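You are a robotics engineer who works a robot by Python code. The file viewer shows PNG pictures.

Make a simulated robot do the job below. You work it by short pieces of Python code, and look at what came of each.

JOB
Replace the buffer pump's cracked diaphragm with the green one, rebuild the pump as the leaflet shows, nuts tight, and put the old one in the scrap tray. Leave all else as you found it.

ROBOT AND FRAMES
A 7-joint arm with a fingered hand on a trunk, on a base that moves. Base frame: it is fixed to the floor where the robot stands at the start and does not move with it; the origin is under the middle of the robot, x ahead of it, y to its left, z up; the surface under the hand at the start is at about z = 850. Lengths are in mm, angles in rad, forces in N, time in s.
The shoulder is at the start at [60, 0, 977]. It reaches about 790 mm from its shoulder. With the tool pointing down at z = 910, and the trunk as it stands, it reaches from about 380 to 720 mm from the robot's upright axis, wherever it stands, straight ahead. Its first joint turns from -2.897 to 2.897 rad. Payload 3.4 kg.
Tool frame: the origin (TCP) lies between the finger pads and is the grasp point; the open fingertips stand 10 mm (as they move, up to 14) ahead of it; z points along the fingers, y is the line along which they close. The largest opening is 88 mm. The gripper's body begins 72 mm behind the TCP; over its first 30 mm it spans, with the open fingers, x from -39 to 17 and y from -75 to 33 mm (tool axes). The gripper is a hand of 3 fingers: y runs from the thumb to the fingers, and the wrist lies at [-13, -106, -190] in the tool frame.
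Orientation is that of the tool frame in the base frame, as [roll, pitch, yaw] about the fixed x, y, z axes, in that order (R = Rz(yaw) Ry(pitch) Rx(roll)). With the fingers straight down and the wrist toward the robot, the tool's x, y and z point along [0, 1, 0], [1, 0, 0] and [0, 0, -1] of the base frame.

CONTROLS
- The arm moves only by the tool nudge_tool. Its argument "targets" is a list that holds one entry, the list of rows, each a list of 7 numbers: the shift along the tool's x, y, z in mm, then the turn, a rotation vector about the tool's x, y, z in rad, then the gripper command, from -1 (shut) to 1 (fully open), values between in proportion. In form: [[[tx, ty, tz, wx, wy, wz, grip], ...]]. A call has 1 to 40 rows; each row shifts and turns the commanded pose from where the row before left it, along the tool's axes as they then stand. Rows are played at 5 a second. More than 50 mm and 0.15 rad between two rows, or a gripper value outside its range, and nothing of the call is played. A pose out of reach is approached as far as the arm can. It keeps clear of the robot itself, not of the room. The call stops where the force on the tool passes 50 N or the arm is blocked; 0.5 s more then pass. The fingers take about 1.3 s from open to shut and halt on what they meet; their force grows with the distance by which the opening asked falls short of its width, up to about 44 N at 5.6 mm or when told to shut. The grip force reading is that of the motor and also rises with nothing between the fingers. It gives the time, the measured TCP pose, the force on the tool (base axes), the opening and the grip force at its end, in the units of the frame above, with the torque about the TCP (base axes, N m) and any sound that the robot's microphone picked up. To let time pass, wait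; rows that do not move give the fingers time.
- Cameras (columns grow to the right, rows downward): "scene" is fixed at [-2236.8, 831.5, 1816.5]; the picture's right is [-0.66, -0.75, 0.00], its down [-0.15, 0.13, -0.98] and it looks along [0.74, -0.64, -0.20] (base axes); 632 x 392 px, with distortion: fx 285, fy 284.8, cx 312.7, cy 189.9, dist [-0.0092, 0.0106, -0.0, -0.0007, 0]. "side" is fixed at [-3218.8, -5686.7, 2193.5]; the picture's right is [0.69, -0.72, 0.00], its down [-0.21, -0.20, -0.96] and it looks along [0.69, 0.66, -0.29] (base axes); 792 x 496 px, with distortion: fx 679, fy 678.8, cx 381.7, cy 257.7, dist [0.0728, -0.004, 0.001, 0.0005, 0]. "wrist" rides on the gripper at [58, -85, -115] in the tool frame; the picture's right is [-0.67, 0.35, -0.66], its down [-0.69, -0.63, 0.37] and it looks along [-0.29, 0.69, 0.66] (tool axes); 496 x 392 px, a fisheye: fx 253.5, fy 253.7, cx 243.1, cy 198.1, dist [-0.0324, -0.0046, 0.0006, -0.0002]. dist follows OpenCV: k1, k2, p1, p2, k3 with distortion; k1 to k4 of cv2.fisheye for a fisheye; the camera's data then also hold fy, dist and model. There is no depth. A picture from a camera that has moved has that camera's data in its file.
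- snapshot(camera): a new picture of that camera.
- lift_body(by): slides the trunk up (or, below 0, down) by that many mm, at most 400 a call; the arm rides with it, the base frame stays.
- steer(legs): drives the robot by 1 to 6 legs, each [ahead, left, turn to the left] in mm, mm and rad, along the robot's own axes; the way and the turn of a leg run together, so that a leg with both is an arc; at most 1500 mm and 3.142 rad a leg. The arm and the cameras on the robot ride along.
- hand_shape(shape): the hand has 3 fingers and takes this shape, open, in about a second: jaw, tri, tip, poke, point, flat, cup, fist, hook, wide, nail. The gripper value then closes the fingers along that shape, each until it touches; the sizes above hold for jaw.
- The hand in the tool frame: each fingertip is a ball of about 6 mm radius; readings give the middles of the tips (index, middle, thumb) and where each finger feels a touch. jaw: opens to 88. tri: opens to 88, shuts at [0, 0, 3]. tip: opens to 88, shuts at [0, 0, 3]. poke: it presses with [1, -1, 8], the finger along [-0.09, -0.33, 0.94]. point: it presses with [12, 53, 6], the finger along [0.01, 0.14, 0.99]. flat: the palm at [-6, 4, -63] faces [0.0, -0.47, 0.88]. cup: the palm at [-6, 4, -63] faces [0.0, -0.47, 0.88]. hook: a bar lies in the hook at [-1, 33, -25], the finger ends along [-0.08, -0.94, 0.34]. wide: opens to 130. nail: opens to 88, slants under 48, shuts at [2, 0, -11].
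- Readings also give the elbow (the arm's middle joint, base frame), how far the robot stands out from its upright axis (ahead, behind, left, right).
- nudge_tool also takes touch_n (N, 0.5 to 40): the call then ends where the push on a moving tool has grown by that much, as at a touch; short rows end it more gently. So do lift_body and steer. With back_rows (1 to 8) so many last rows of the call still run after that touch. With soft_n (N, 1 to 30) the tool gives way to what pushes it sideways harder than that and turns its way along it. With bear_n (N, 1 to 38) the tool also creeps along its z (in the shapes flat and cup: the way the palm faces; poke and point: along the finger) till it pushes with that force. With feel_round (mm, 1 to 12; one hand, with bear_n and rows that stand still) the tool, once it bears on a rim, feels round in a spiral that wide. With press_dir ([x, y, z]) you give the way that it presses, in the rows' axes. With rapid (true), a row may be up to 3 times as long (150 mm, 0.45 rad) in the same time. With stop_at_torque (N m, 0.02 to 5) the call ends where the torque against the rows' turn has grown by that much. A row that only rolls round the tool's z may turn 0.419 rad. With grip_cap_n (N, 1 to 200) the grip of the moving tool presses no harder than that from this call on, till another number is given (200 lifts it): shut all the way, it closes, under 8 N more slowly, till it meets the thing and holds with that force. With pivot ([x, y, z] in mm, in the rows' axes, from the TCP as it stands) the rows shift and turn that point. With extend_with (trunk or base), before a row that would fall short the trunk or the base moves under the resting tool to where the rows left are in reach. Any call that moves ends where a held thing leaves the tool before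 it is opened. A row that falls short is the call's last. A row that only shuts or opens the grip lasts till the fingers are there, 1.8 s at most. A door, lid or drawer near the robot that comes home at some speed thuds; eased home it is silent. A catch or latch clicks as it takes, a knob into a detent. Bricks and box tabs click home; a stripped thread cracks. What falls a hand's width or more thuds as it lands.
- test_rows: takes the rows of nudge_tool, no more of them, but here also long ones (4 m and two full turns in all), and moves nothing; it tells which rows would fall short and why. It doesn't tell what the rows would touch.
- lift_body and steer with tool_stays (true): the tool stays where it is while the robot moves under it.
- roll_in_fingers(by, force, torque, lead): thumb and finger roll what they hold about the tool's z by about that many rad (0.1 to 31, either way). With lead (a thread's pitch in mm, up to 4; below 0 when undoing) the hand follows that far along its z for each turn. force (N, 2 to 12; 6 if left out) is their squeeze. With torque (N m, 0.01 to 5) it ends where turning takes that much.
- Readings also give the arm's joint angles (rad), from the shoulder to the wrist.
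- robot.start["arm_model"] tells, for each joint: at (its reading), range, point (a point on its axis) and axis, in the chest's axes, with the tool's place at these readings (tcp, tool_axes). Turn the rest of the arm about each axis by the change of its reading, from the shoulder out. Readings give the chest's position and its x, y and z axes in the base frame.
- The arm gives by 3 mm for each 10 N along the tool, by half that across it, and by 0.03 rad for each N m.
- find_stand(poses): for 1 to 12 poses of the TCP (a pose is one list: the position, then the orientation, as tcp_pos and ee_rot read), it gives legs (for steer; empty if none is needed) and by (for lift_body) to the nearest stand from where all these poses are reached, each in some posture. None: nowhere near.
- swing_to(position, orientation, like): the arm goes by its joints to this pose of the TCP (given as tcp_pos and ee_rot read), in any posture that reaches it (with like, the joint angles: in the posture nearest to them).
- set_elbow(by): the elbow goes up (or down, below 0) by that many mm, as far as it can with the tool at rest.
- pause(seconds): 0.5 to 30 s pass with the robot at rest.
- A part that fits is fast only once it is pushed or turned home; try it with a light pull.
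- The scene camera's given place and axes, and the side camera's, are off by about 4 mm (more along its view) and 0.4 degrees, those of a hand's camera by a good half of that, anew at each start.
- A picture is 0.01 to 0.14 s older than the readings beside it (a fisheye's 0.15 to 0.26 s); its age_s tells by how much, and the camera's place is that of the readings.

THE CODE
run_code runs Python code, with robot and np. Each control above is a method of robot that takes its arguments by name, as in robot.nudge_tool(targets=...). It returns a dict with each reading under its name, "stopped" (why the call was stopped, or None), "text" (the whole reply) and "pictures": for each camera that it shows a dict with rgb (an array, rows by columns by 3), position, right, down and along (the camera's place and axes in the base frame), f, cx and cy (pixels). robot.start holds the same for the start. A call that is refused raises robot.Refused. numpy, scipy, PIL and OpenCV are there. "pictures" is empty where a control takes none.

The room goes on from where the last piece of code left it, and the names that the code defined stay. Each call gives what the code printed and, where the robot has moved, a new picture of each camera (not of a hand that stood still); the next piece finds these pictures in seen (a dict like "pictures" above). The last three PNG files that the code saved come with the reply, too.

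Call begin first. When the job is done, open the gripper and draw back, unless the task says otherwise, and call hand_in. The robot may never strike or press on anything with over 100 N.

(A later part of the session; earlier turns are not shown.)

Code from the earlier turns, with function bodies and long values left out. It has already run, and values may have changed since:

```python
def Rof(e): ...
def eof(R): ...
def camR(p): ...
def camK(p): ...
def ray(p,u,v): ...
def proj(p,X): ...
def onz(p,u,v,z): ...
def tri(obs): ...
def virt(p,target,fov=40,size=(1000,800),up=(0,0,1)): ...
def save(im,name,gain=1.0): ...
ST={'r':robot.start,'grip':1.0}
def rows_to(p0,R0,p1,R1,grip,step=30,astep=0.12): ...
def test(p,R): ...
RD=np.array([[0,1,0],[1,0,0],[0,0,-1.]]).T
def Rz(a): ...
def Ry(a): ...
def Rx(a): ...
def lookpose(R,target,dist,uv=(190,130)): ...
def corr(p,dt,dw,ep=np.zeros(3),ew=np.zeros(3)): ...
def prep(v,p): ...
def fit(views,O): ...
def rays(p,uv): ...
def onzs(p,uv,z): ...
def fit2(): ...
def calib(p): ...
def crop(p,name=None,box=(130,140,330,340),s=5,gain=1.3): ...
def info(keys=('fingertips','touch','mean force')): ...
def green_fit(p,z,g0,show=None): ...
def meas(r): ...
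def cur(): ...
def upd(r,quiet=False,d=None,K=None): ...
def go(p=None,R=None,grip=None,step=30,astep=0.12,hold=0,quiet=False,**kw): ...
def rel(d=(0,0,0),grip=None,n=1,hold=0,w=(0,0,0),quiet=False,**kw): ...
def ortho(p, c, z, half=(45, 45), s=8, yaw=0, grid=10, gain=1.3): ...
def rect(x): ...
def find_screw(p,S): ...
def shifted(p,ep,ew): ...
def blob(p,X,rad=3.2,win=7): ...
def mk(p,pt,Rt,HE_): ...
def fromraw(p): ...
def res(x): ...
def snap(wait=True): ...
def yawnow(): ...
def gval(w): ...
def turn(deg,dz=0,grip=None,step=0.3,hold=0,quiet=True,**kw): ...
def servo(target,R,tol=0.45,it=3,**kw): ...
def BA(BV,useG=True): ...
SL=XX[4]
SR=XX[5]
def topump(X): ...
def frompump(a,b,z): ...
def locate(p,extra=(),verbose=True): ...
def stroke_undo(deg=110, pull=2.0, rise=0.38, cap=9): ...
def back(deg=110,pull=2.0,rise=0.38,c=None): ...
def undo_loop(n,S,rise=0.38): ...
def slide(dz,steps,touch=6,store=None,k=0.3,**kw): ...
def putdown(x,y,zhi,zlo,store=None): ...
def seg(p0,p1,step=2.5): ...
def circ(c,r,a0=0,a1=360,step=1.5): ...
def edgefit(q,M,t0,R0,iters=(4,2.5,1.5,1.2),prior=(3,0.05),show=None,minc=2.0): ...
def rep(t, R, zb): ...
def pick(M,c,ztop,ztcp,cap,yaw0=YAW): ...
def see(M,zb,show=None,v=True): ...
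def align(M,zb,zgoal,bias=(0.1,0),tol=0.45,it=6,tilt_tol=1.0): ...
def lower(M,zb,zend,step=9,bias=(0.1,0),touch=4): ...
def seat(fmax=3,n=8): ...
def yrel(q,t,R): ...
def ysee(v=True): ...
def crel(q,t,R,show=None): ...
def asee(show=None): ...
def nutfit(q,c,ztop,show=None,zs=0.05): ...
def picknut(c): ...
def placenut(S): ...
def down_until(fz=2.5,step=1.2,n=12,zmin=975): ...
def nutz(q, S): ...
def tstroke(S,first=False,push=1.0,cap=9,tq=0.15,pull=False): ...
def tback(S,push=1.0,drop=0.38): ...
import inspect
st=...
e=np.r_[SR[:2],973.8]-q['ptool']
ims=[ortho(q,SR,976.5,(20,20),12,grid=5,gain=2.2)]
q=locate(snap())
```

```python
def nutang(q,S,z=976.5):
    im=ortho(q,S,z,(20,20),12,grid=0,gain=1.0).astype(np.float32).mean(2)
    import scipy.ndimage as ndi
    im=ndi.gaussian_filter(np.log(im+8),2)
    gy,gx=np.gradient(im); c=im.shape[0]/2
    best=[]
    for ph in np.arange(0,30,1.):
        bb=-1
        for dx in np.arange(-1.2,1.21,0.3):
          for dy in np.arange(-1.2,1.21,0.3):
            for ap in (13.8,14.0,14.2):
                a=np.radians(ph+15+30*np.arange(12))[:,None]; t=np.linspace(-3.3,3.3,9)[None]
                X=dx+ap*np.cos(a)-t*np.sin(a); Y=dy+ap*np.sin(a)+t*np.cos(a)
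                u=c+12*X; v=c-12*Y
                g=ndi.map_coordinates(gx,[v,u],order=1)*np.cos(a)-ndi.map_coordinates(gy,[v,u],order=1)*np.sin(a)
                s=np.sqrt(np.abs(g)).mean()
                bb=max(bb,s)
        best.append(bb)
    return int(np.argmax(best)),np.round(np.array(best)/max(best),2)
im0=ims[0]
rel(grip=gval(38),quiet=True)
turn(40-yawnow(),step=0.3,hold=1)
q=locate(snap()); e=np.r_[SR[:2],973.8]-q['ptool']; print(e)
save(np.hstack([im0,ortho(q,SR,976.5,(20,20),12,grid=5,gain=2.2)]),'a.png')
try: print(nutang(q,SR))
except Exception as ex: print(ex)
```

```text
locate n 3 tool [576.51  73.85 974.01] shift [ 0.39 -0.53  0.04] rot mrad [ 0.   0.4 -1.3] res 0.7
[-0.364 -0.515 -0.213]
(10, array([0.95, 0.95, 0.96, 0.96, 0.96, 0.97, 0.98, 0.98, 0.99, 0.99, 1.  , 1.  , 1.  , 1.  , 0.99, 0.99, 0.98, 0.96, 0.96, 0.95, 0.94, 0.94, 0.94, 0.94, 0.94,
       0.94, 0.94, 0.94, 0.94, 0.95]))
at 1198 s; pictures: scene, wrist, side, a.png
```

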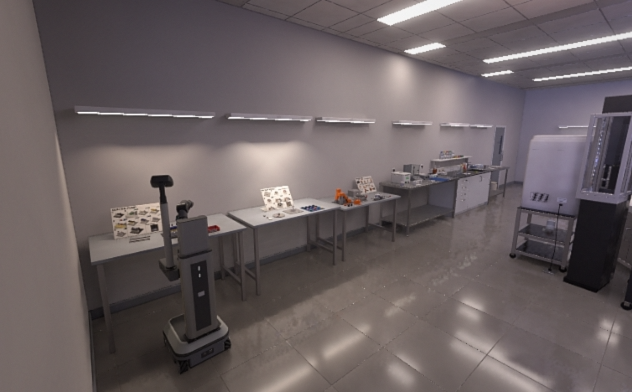

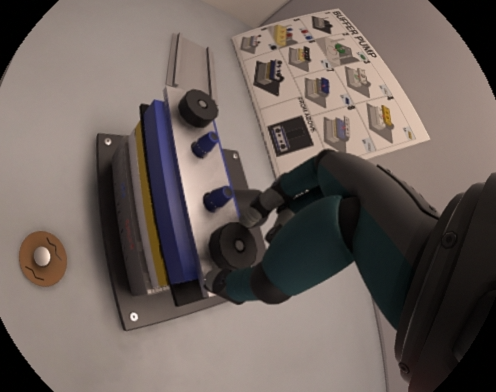

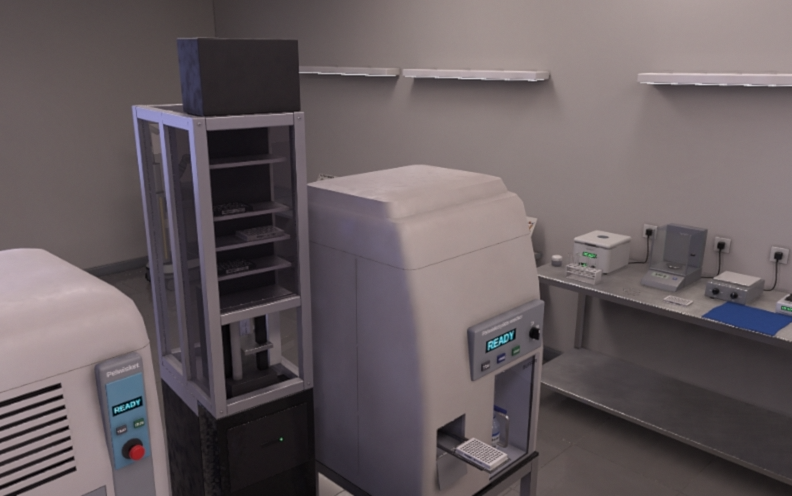

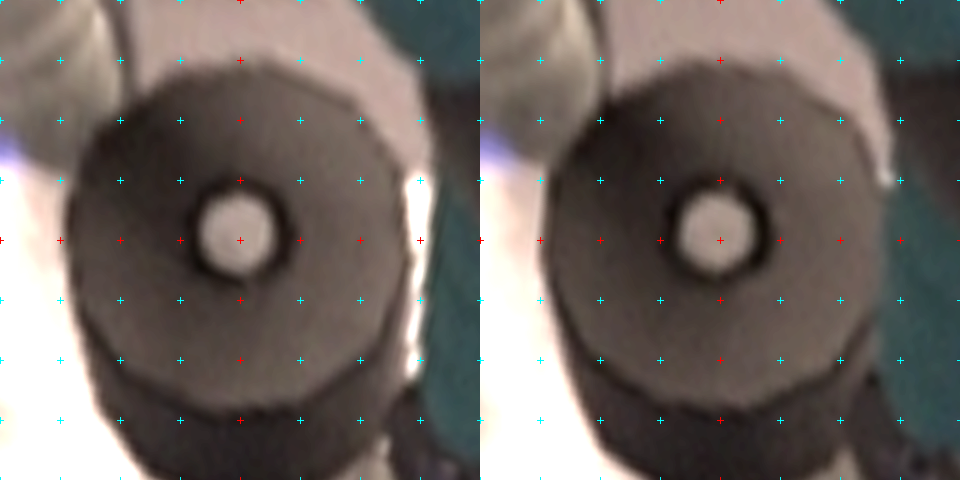

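```python
rel([0,0,36],n=4,hold=1,quiet=True)
go([SL[0],SL[1],1010],Rz(40)@RD,step=20,hold=1)
go([SL[0],SL[1],990],Rz(40)@RD,step=8,hold=1)
q=locate(snap()); e=np.r_[SL[:2],990]-q['ptool']; print(e)
rel(e*0.8,hold=1,quiet=True)
rel([0,0,-16],n=8,hold=1,touch_n=3)
q=locate(snap()); e=np.r_[SL[:2],973.8]-q['ptool']; print(e)
if np.abs(e).max()>0.7: rel(e*0.8,hold=1,quiet=True)
q=locate(snap()); ims=[ortho(q,SL,976.5,(20,20),12,grid=5,gain=2.2)]; print(nutang(q,SL)[0],nutz(q,SL))
r=rel(grip=-1,hold=3,grip_cap_n=14); 
for i in range(14):
    r=turn(-3,step=0.03,hold=3)
    print(i,'yaw %.1f'%yawnow(),'T',r['torque'],'F',r.get('mean force'),'w',r['grip_width'],r['touch'],[l for l in r['text'].split('\n') if 'sound' in l or 'hear' in l])
    if r['torque'][2]>0.235: break
rel(grip=gval(38),quiet=True)
turn(40-yawnow(),step=0.3,hold=1)
q=locate(snap()); ims.append(ortho(q,SL,976.5,(20,20),12,grid=5,gain=2.2)); print(nutang(q,SL)[0],nutz(q,SL))
save(np.hstack(ims),'a.png')
```

```text
est [ 578.9  177.6 1011.2] meas [ 578.4  177.8 1012.2] rotdeg [ 0.13  0.15 39.95] F [-0.1, -0.9, -0.1] T [-0.01, -0.01, 0.0] w 37.1 ff 0.1 
est [579.7 177.4 989.8] meas [580.1 177.2 989.5] rotdeg [ 0.13  0.15 39.95] F [0.6, -0.2, 0.0] T [0.0, 0.03, -0.01] w 37.1 ff 0.0 
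locate n 3 tool [580.38 177.79 989.46] shift [ 0.66  0.42 -0.39] rot mrad [ 1.2 -0.7  2.6] res 2.5
[-0.827 -0.346  0.544]
est [579.5 176.9 974.2] meas [579.9 176.3 974.5] rotdeg [ 0.13  0.15 39.95] F [0.0, 0.4, -0.1] T [0.0, 0.01, 0.0] w 37.1 ff 0.1 
locate n 2 tool [580.22 176.36 973.38] shift [ 0.69 -0.54 -0.87] rot mrad [ 0.  -0.   0.7] res 0.4
[-0.658  1.081  0.423]
locate n 3 tool [579.53 177.44 974.14] shift [ 0.59 -0.18 -0.39] rot mrad [ 1.4 -0.7  1.4] res 1.4
18 (np.float64(975.92), (0.26, 38, 89))
est [579.3 177.9 974.2] meas [580.2 178.5 973.3] rotdeg [ 0.21  0.11 40.  ] F [0.44, 0.61, 0.13] T [0.02, -0.04, 0.03] w 20.9 ff 14.3 
0 yaw 37.4 T [0.0, -0.05, 0.12] F [1.98, 1.62, -0.01] w 20.5 [[-0.6, 13.8, 3.5], None, [-0.7, -14.0, 1.0]] []
1 yaw 34.4 T [0.04, -0.02, 0.15] F [0.46, 2.66, -0.05] w 21.0 [[-1.0, 12.8, 2.9], None, [-2.0, -13.8, 2.2]] []
2 yaw 31.2 T [0.03, -0.04, 0.2] F [1.29, 2.36, -0.17] w 20.6 [[-1.5, 13.0, 2.7], None, [-1.5, -15.6, 2.2]] []
3 yaw 28.4 T [0.03, 0.01, 0.2] F [1.93, 2.56, 0.08] w 20.9 [[-1.4, 13.6, 2.4], None, [-1.1, -14.8, 1.1]] []
4 yaw 25.5 T [0.02, 0.0, 0.19] F [1.42, 1.78, -0.91] w 20.9 [[0.1, 13.9, 2.9], None, [-0.3, -14.6, 1.8]] []
5 yaw 22.4 T [-0.02, -0.02, 0.2] F [2.48, 1.26, 0.0] w 20.9 [[0.3, 14.1, 3.0], None, [-0.1, -14.3, 2.0]] []
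6 yaw 19.3 T [0.02, -0.06, 0.21] F [2.64, 0.95, 0.3] w 20.9 [[-0.1, 13.6, 3.8], None, [0.0, -14.1, 1.8]] []
7 yaw 16.4 T [0.0, -0.03, 0.22] F [-0.06, 0.34, 0.02] w 20.6 [[0.5, 14.1, 2.7], None, [0.1, -14.7, 1.8]] []
8 yaw 13.4 T [0.04, -0.04, 0.22] F [1.97, -0.65, 0.17] w 20.5 [[0.3, 14.0, 4.6], None, [0.7, -13.8, 1.7]] []
9 yaw 10.4 T [0.02, 0.0, 0.24] F [1.14, -0.83, -0.01] w 20.5 [[0.2, 13.8, 3.6], None, [1.6, -13.8, 1.4]] []
locate n 3 tool [579.47 177.51 974.7 ] shift [-0.36 -0.2   0.61] rot mrad [-0.  -0.7  1.3] res 0.6
0 (np.float64(977.21), (0.29, 44, 89))
at 1223 s; pictures: scene, wrist, side, a.png
```

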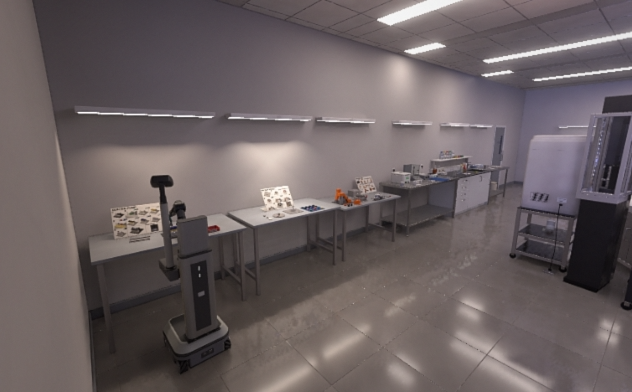

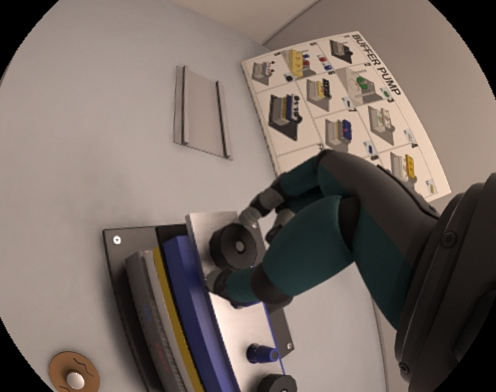

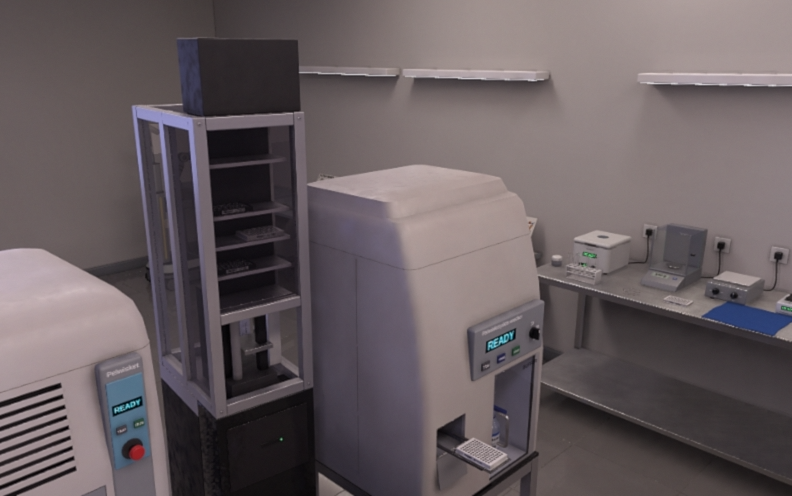

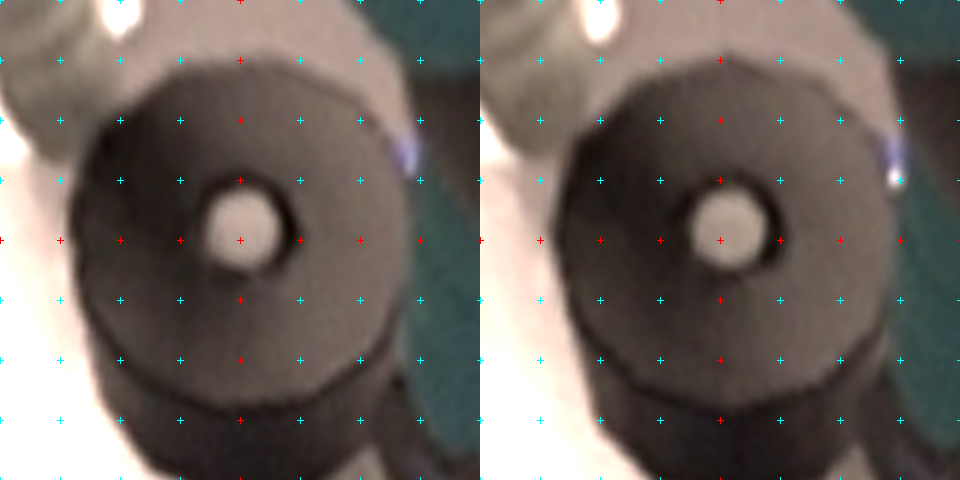

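```python
turn(20-yawnow(),step=0.3,hold=1)
q=locate(snap()); e=np.r_[SL[:2],973.8]-q['ptool']; print(e)
if np.abs(e).max()>0.7: rel(e*0.8,hold=1,quiet=True)
r=rel(grip=-1,hold=3,grip_cap_n=14); 
for i in range(7):
    r=turn(+3,step=0.03,hold=3)
    print(i,'yaw %.1f'%yawnow(),'T',r['torque'],'F',r.get('mean force'),'w',r['grip_width'])
    if r['torque'][2]<-0.2: break
rel(grip=gval(38),quiet=True)
turn(40-yawnow(),step=0.3,hold=1)
q=locate(snap()); ims.append(ortho(q,SL,976.5,(20,20),12,grid=5,gain=2.2)); print(nutang(q,SL)[0],nutz(q,SL))
save(np.hstack(ims),'a.png')
```

```text
locate n 3 tool [578.68 177.6  973.77] shift [-1.02  0.14 -0.5 ] rot mrad [-0.3  0.   1.3] res 1.1
[ 0.872 -0.157  0.031]
est [579.8 177.5 974.4] meas [579.4 177.7 974.3] rotdeg [ 0.24 -0.05 19.95] F [0.64, 0.13, 0.09] T [0.01, -0.02, 0.0] w 22.6 ff 14.0 
0 yaw 22.9 T [0.0, -0.01, -0.07] F [0.43, -1.08, 0.07] w 22.7
1 yaw 26.0 T [0.01, 0.03, -0.1] F [0.46, -1.35, -0.49] w 22.7
2 yaw 28.7 T [-0.01, 0.02, -0.15] F [0.42, -1.49, -0.45] w 21.6
3 yaw 31.8 T [0.01, 0.0, -0.19] F [-0.34, -1.29, -0.37] w 21.6
4 yaw 34.8 T [0.0, -0.06, -0.16] F [0.24, -0.98, -0.05] w 21.6
5 yaw 37.9 T [0.03, -0.04, -0.19] F [-0.37, -1.5, -0.19] w 21.6
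6 yaw 40.9 T [0.05, -0.03, -0.17] F [-0.48, -0.79, -0.22] w 21.4
locate n 3 tool [579.8  177.01 974.23] shift [-0.27 -0.76  0.22] rot mrad [ 0.1 -0.6  1.3] res 0.8
14 (np.float64(976.91), (0.17, 48, 89))
at 1239 s; pictures: scene, wrist, side, a.png
```

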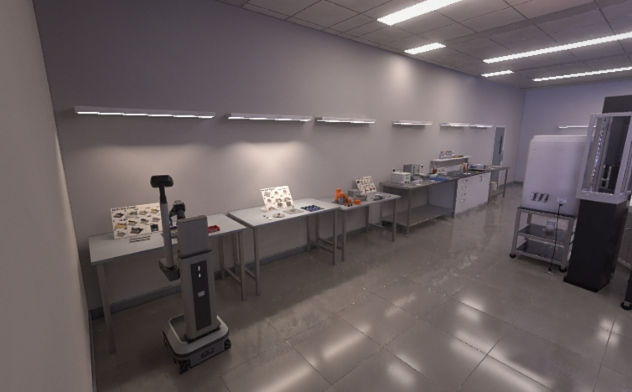

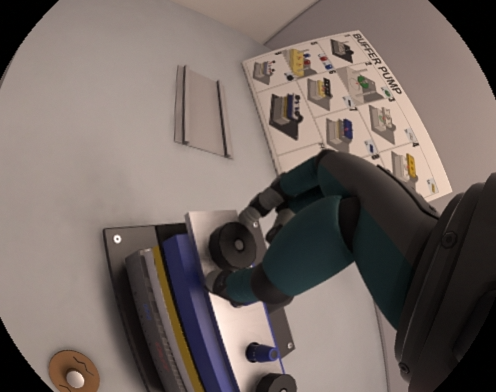

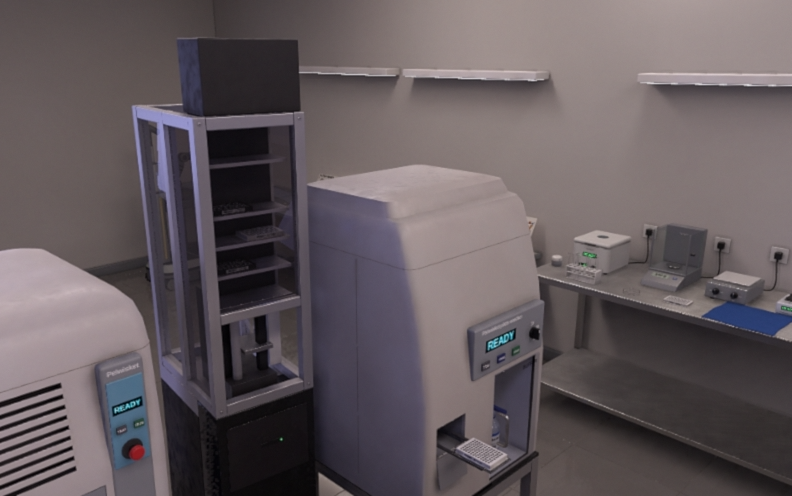

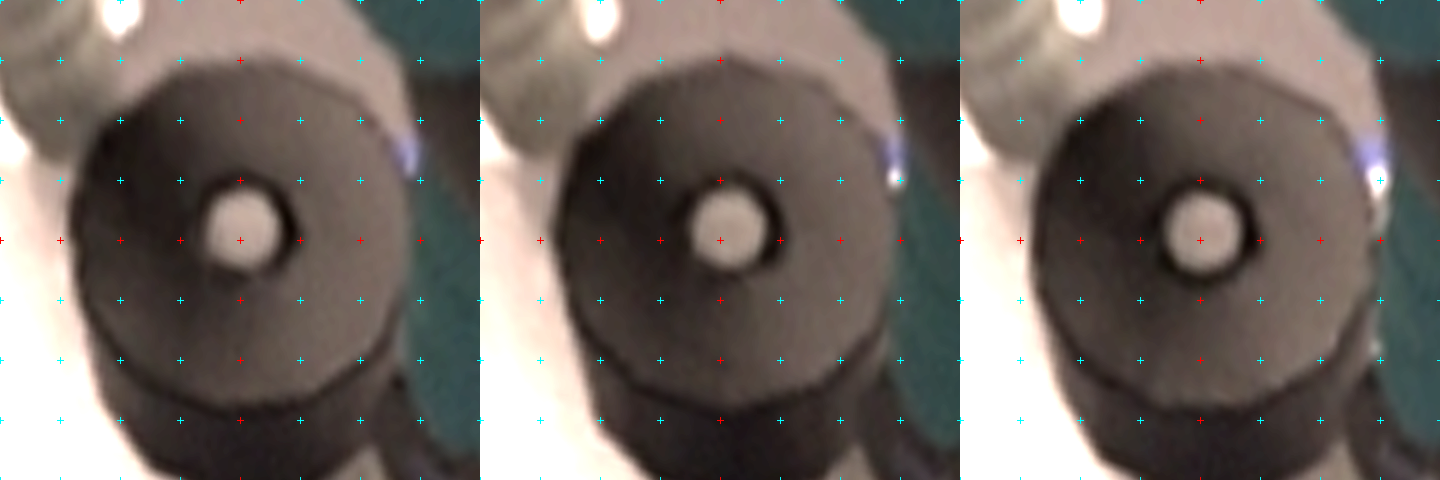

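```python
r=rel(grip=-1,hold=3,grip_cap_n=14); 
T=[]
for i in range(11):
    r=turn(-3,step=0.03,hold=3); T.append(r['torque'][2])
    print(i,'yaw %.1f'%yawnow(),'T',r['torque'],'F',r.get('mean force'),'w',r['grip_width'],[l for l in r['text'].split('\n') if 'sound' in l or 'hear' in l])
    if len(T)>6 and np.mean(T[-2:])>0.24 or T[-1]>0.29: break
rel(grip=gval(38),quiet=True)
turn(40-yawnow(),step=0.3,hold=1)
q=locate(snap()); ims.append(ortho(q,SL,976.5,(20,20),12,grid=5,gain=2.2)); print(nutang(q,SL)[0],nutz(q,SL))
save(np.hstack(ims),'a.png')
```

```text
est [580.4 177.9 974.2] meas [581.  178.2 974.6] rotdeg [ 0.1   0.07 39.95] F [1.36, 0.46, -0.03] T [-0.05, 0.0, 0.04] w 20.7 ff 14.3 
0 yaw 37.1 T [-0.01, -0.03, 0.04] F [2.56, 1.51, -0.05] w 20.8 []
1 yaw 33.8 T [0.04, 0.01, 0.13] F [1.63, 2.29, 0.14] w 20.8 []
2 yaw 31.1 T [-0.01, -0.01, 0.17] F [0.76, 2.95, -0.04] w 21.1 []
3 yaw 27.9 T [0.03, 0.0, 0.2] F [0.68, 2.88, -0.16] w 19.9 []
4 yaw 25.0 T [0.05, -0.03, 0.2] F [2.33, 0.43, 0.85] w 19.4 []
5 yaw 22.0 T [0.04, 0.0, 0.22] F [1.1, -0.59, -0.16] w 19.3 []
6 yaw 19.0 T [0.0, -0.02, 0.24] F [1.43, -0.82, 0.32] w 19.3 []
7 yaw 16.3 T [0.01, -0.01, 0.22] F [3.23, -1.07, 0.19] w 19.3 []
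8 yaw 13.1 T [0.02, -0.03, 0.25] F [3.27, -1.02, -0.02] w 19.3 []
9 yaw 10.3 T [0.0, -0.03, 0.25] F [1.22, -2.25, 0.89] w 19.3 []
locate n 3 tool [579.85 177.21 974.32] shift [-0.57 -0.94 -0.28] rot mrad [-0.1 -0.2  1.1] res 0.8
29 (np.float64(976.63), (0.19, 50, 89))
at 1255 s; pictures: scene, wrist, side, a.png
```

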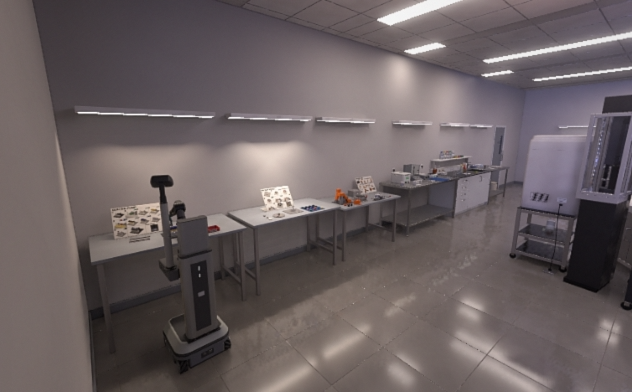

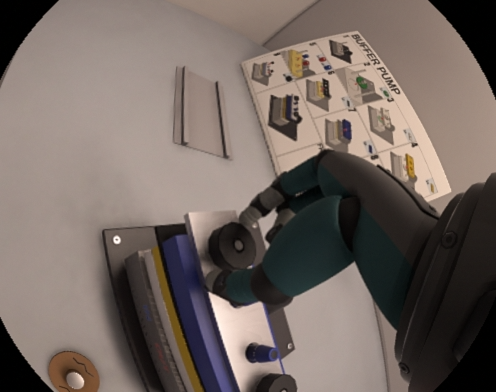

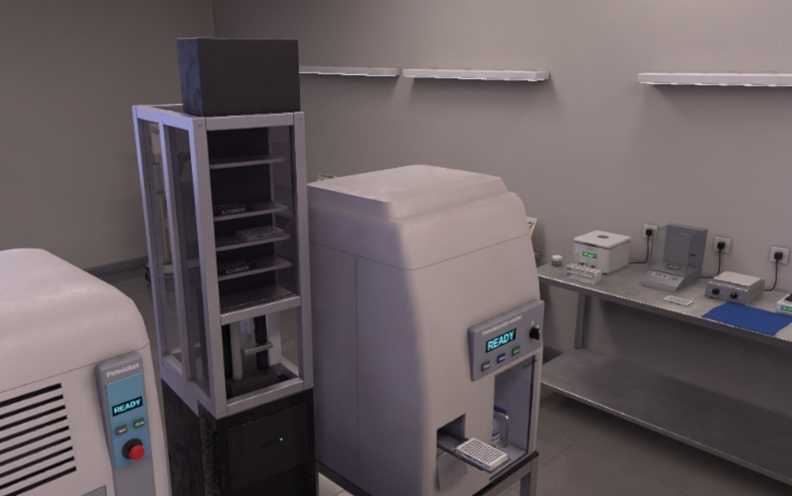

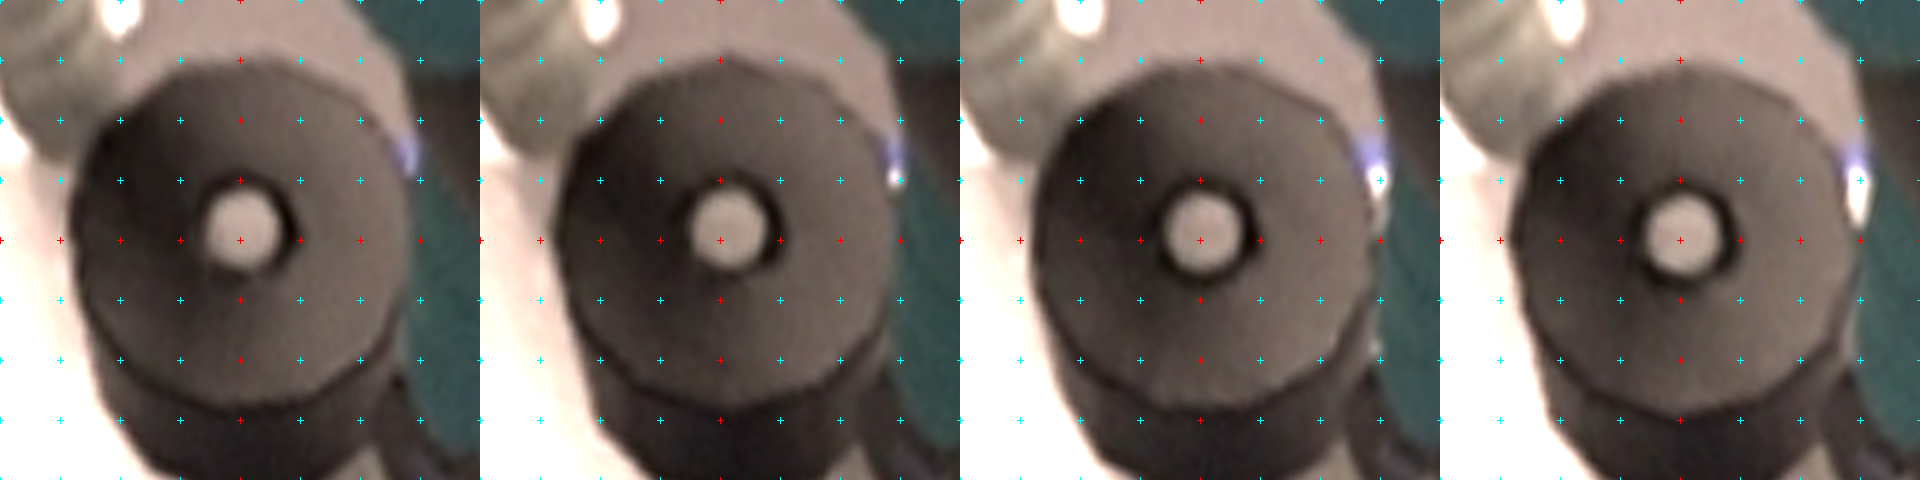

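```python
rel([0,0,36],n=4,hold=1,quiet=True)
go([SR[0],SR[1],1010],Rz(40)@RD,step=20,hold=1)
go([SR[0],SR[1],990],Rz(40)@RD,step=8,hold=1)
q=locate(snap()); e=np.r_[SR[:2],990]-q['ptool']; print(e)
rel(e*0.8,hold=1,quiet=True)
rel([0,0,-16],n=8,hold=1,touch_n=3)
q=locate(snap()); e=np.r_[SR[:2],973.8]-q['ptool']; print(e)
if np.abs(e).max()>0.7: rel(e*0.8,hold=1,quiet=True)
q=locate(snap()); ims=[ortho(q,SR,976.5,(20,20),12,grid=5,gain=2.2)]; print(nutang(q,SR)[0],nutz(q,SR))
r=rel(grip=-1,hold=3,grip_cap_n=14); 
T=[]
for i in range(11):
    r=turn(-3,step=0.03,hold=3); T.append(r['torque'][2])
    print(i,'yaw %.1f'%yawnow(),'T',r['torque'],'F',r.get('mean force'),'w',r['grip_width'],[l for l in r['text'].split('\n') if 'sound' in l or 'hear' in l])
    if len(T)>2 and np.mean(T[-2:])>0.24 or T[-1]>0.29: break
rel(grip=gval(38),quiet=True)
turn(40-yawnow(),step=0.3,hold=1)
q=locate(snap()); ims.append(ortho(q,SR,976.5,(20,20),12,grid=5,gain=2.2)); print(nutang(q,SR)[0],nutz(q,SR))
save(np.hstack(ims),'a.png')
```

```text
est [ 575.2   72.9 1011.1] meas [ 574.5   72.5 1012. ] rotdeg [-0.05  0.14 39.83] F [0.4, -0.8, 0.3] T [0.0, -0.02, 0.01] w 38.9 ff 0.1 
est [576.1  73.1 989.4] meas [575.9  72.5 988.1] rotdeg [ 0.02  0.11 40.35] F [0.1, -0.1, 0.3] T [0.03, 0.01, 0.02] w 38.9 ff 0.0 
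locate n 3 tool [577.01  72.19 989.07] shift [ 0.94 -0.89 -0.36] rot mrad [-0.5 -0.4 -0.2] res 0.4
[-0.861  1.144  0.934]
est [575.8  73.4 973.6] meas [576.5  72.9 973.7] rotdeg [ 0.02  0.11 40.35] F [-0.9, 0.7, 1.0] T [-0.03, 0.02, 0.01] w 38.9 ff 0.1 
locate n 3 tool [577.43  72.83 973.35] shift [ 1.62 -0.61 -0.22] rot mrad [-0.3 -0.6 -0.3] res 0.4
[-1.277  0.501  0.446]
locate n 3 tool [576.43  73.8  973.33] shift [ 1.43  0.03 -0.33] rot mrad [-0.2 -0.8  0.2] res 0.5
7 (np.float64(976.92), (0.27, 41, 89))
est [575.   73.8 973.4] meas [574.9  73.8 972.9] rotdeg [ 0.02  0.11 40.35] F [-0.36, 0.79, 0.08] T [-0.01, 0.01, 0.04] w 24.8 ff 6.3 
0 yaw 37.3 T [0.01, 0.0, 0.01] F [-0.55, 0.43, 0.18] w 27.0 []
1 yaw 34.4 T [0.04, -0.03, 0.11] F [-1.18, 1.31, 0.64] w 25.1 []
2 yaw 31.3 T [0.0, -0.02, 0.11] F [-0.14, 3.02, -0.07] w 24.4 []
3 yaw 28.4 T [0.0, 0.01, 0.09] F [1.05, 0.71, 0.16] w 23.7 []
4 yaw 25.4 T [0.04, -0.01, 0.06] F [1.23, 0.76, 0.46] w 23.4 []
5 yaw 22.8 T [0.02, -0.02, 0.14] F [0.44, -0.16, 0.66] w 23.4 []
6 yaw 19.5 T [-0.01, 0.01, 0.1] F [0.21, -0.25, 0.0] w 22.7 []
7 yaw 16.4 T [0.0, 0.04, 0.14] F [-1.21, -0.17, -0.08] w 22.6 []
8 yaw 13.7 T [0.01, -0.02, 0.22] F [0.06, -0.7, -0.06] w 22.5 []
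9 yaw 10.8 T [0.01, -0.03, 0.23] F [0.55, -0.56, 0.06] w 22.4 []
10 yaw 7.7 T [0.04, 0.0, 0.23] F [1.23, 0.05, -0.25] w 21.7 []
locate n 3 tool [576.69  74.23 974.09] shift [ 0.5   0.08 -0.37] rot mrad [ 0.2 -0.4 -1.4] res 0.4
2 (np.float64(976.91), (0.26, 40, 89))
at 1281 s; pictures: scene, wrist, side, a.png
```

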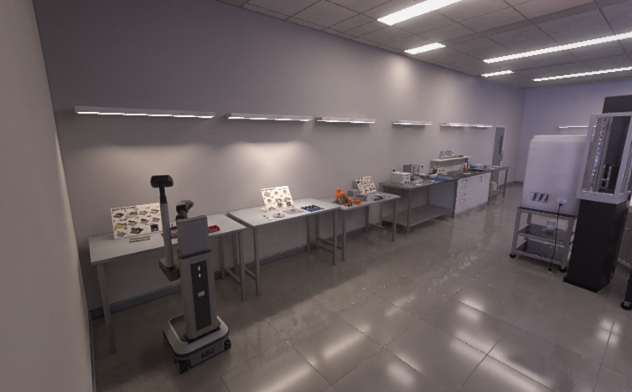

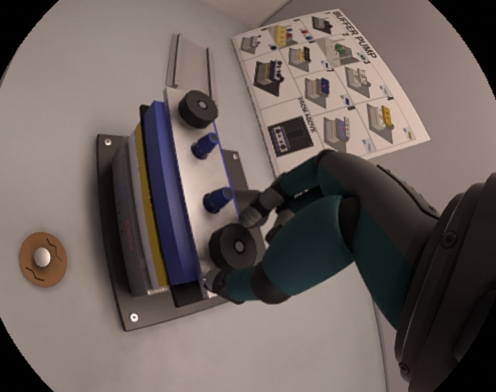

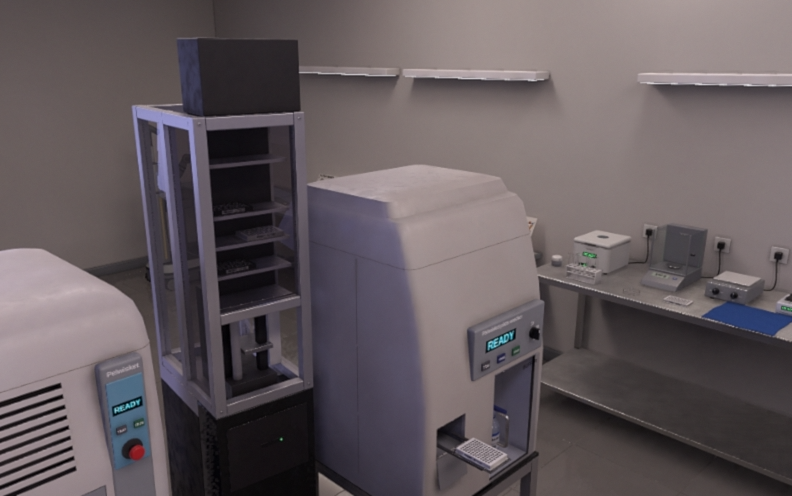

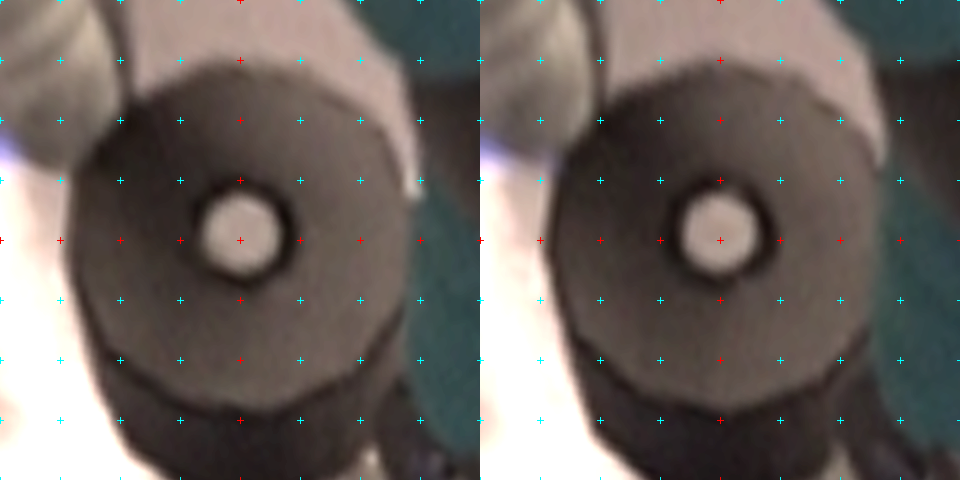

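```python
rel([0,0,38],n=4,hold=1,quiet=True)
go([466.4,101.2,1012],RD,step=20)
go([466.4,101.2,885],RD,grip=gval(33),step=20,hold=1)
q=locate(snap())
save(np.hstack([ortho(q,[466.4,101.2],866,(35,35),10,grid=5,gain=1.2),virt(q,[466.4,101.2,860],35,(700,700))['rgb']]),'a.png')
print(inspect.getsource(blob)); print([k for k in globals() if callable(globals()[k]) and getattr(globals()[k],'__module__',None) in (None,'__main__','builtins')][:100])
```

```text
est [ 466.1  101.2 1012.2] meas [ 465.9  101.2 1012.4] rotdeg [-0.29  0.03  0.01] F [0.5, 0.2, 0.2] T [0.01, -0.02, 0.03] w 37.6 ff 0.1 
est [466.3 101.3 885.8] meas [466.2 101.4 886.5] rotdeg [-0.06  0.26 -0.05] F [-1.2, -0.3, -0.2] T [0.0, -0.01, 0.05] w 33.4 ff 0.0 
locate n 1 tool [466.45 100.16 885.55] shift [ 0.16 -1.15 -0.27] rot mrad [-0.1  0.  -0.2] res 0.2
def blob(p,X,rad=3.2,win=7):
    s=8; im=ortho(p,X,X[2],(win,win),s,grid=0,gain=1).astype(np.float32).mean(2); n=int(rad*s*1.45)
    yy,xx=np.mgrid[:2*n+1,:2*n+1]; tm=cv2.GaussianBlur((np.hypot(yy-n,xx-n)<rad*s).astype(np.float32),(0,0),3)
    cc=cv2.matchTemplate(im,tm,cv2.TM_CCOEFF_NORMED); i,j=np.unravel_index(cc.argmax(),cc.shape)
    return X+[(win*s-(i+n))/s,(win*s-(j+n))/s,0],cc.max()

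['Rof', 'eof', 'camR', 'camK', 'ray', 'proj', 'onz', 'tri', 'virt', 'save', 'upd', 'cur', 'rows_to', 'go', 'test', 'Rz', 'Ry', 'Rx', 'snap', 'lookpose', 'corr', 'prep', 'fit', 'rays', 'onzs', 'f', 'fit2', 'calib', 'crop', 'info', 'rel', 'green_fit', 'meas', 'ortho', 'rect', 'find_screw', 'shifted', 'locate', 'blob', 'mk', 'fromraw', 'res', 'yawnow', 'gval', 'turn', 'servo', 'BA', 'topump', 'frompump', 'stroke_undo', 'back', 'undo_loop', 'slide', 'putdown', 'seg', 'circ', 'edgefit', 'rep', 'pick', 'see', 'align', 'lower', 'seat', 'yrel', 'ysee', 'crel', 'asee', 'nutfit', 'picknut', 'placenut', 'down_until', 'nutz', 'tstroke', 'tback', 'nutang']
at 1287 s; pictures: scene, wrist, side, a.png
```

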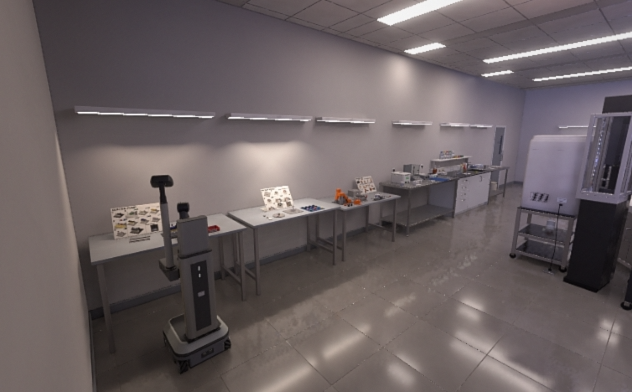

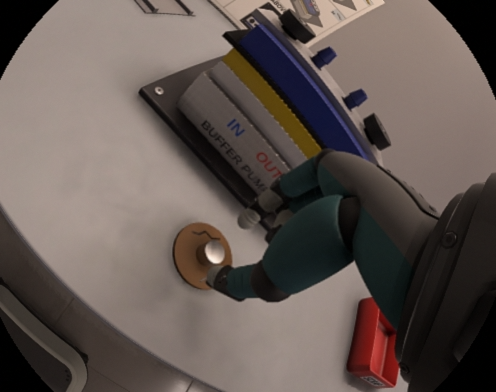

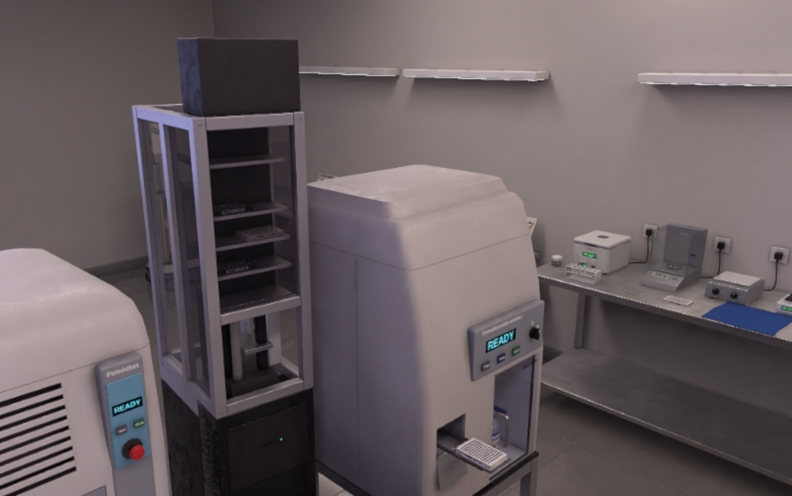

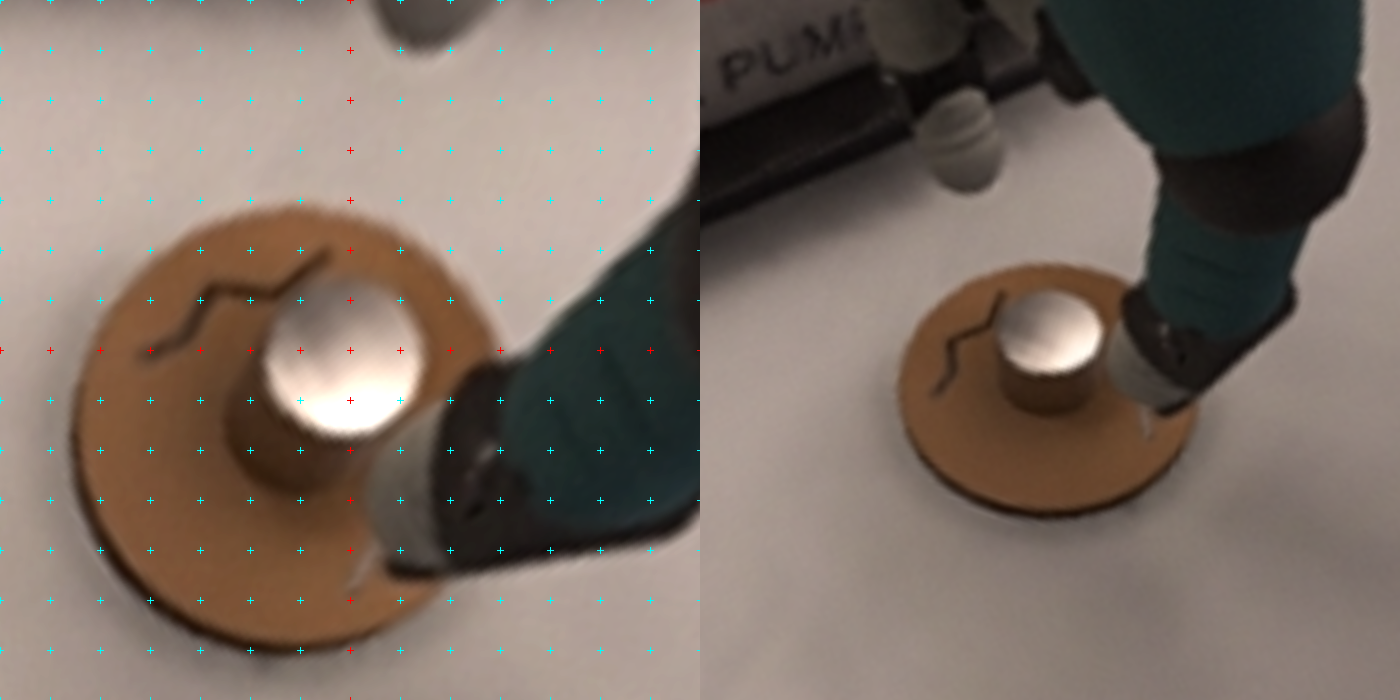

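```python
e=np.array([465.7,101.8])-q['ptool'][:2]
rel([e[0]*0.9,e[1]*0.9,-10],n=3,hold=1,quiet=True)
p,_=cur(); rel([0,0,866-p[2]],n=5,hold=1,touch_n=2)
q=locate(snap()); ims=[ortho(q,[465.7,101.8],866,(35,35),10,grid=5,gain=1.2)]
rel(grip=-1,hold=4,grip_cap_n=9); info()
rel([0,0,30],n=5,hold=2); info()
q=snap(); ims.append(virt(q,q['ptool'],35,(700,700))['rgb'])
save(np.hstack(ims),'a.png')
```

```text
est [464.7 102.9 865.7] meas [462.9 103.4 864.9] rotdeg [-0.06  0.26 -0.05] F [0.0, -0.8, -0.4] T [0.0, 0.01, -0.02] w 33.4 ff 0.1 
locate n 1 tool [464.04 102.52 864.6 ] shift [-0.64 -0.39 -1.07] rot mrad [-0.3  0.2  0.1] res 0.2
est [464.2 103.  865.4] meas [463.2 103.2 864.8] rotdeg [-0.06  0.26 -0.05] F [-0.02, -0.23, 0.13] T [-0.03, 0.0, 0.02] w 8.5 ff 9.0 
    mean force: [-0.02, -0.23, 0.13]
    fingertips: [[0.9, 9.8, 4.3], [-7.2, -2.9, -47.8], [-0.9, -12.3, 2.6]]
    touch: [[-0.3, 6.5, 3.6], -, [-0.6, -9.1, 2.2]]
est [464.6 102.7 895.5] meas [465.3 102.  895.8] rotdeg [-0.06  0.26 -0.05] F [-0.03, 0.38, -0.35] T [-0.02, 0.01, 0.03] w 8.6 ff 8.7 
    mean force: [-0.03, 0.38, -0.35]
    fingertips: [[0.9, 9.8, 4.3], [-7.3, -2.2, -49.5], [-0.9, -12.3, 2.6]]
    touch: [[0.0, 6.7, 3.8], -, [-0.6, -9.1, 3.3]]
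at 1294 s; pictures: scene, wrist, side, a.png
```

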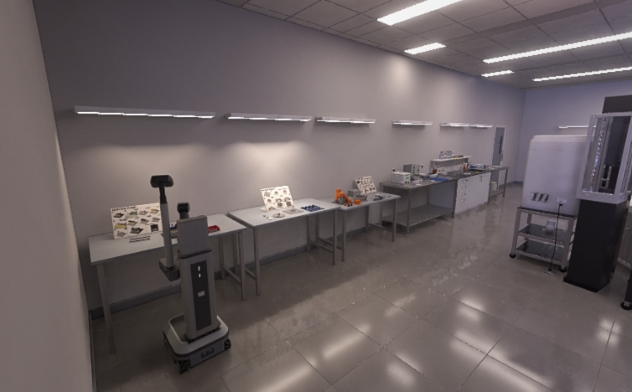

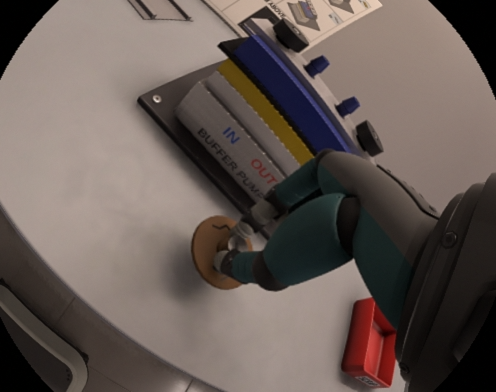

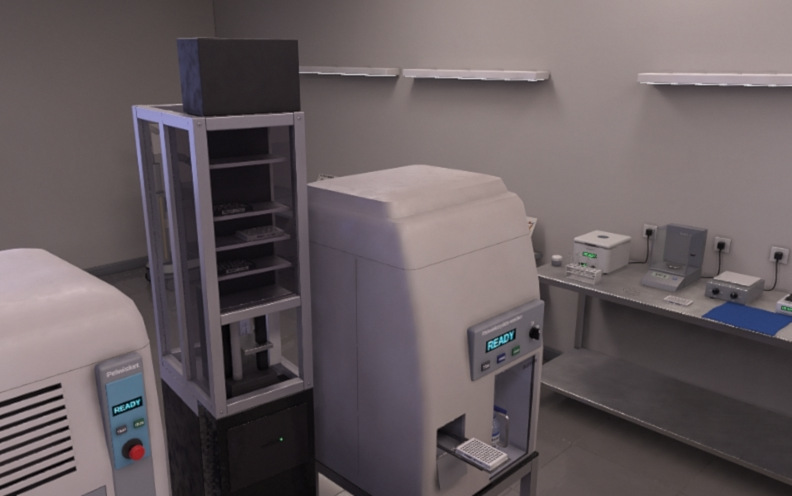

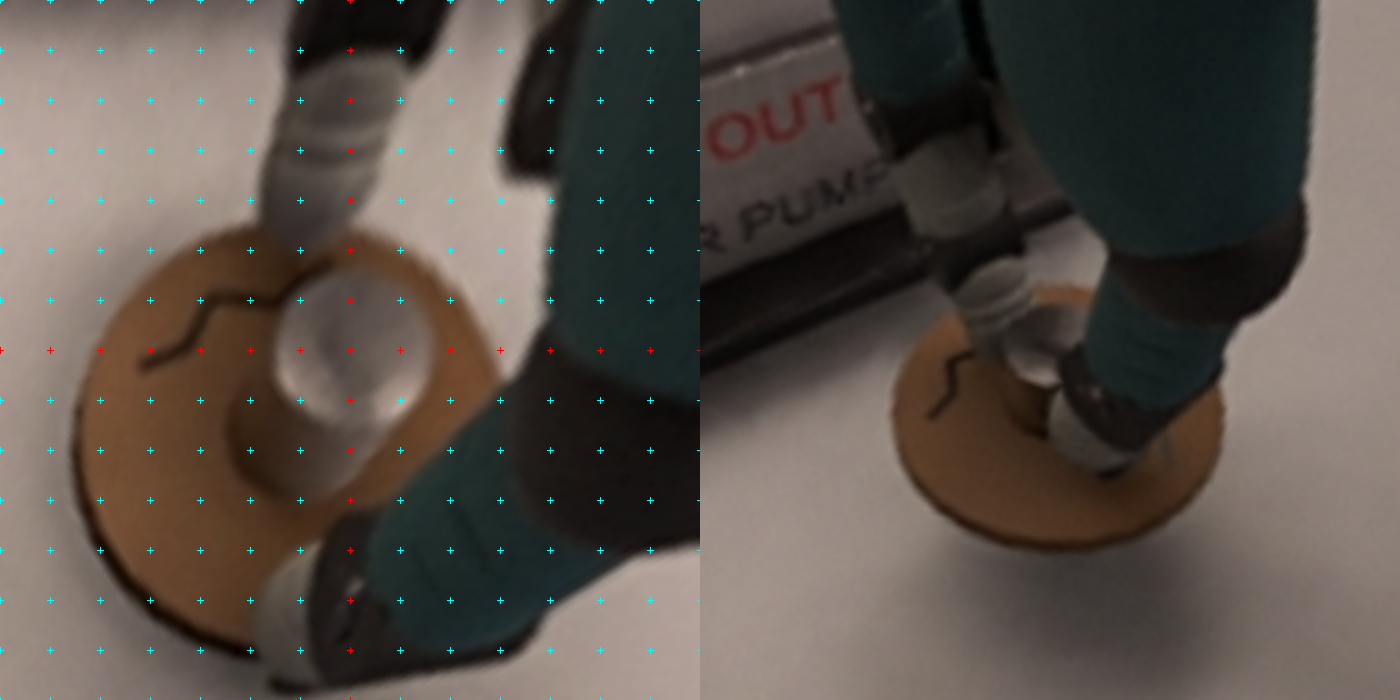

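```python
go([465,60,915],RD,step=12,quiet=True)
go([470,-100,915],RD,step=18,quiet=True)
go([503,-200,915],RD,step=15,hold=2); info()
q=snap()
save(np.hstack([ortho(q,[500,-200],880,(100,100),3.5,grid=20,gain=1.3),virt(q,[500,-200,870],70,(700,700))['rgb']]),'a.png')
```

```text
est [ 503.4 -198.4  914.9] meas [ 503.8 -197.1  914.9] rotdeg [ 0.06 -0.09  0.13] F [0.26, -0.25, 0.0] T [-0.01, 0.0, 0.0] w 8.7 ff 8.7 
    mean force: [0.26, -0.25, 0.0]
    fingertips: [[0.9, 9.8, 4.3], [-7.3, -2.2, -49.5], [-0.2, -12.7, 3.0]]
    touch: [[0.4, 7.6, 4.6], -, [-0.5, -9.7, 2.9]]
at 1300 s; pictures: scene, wrist, side, a.png
```

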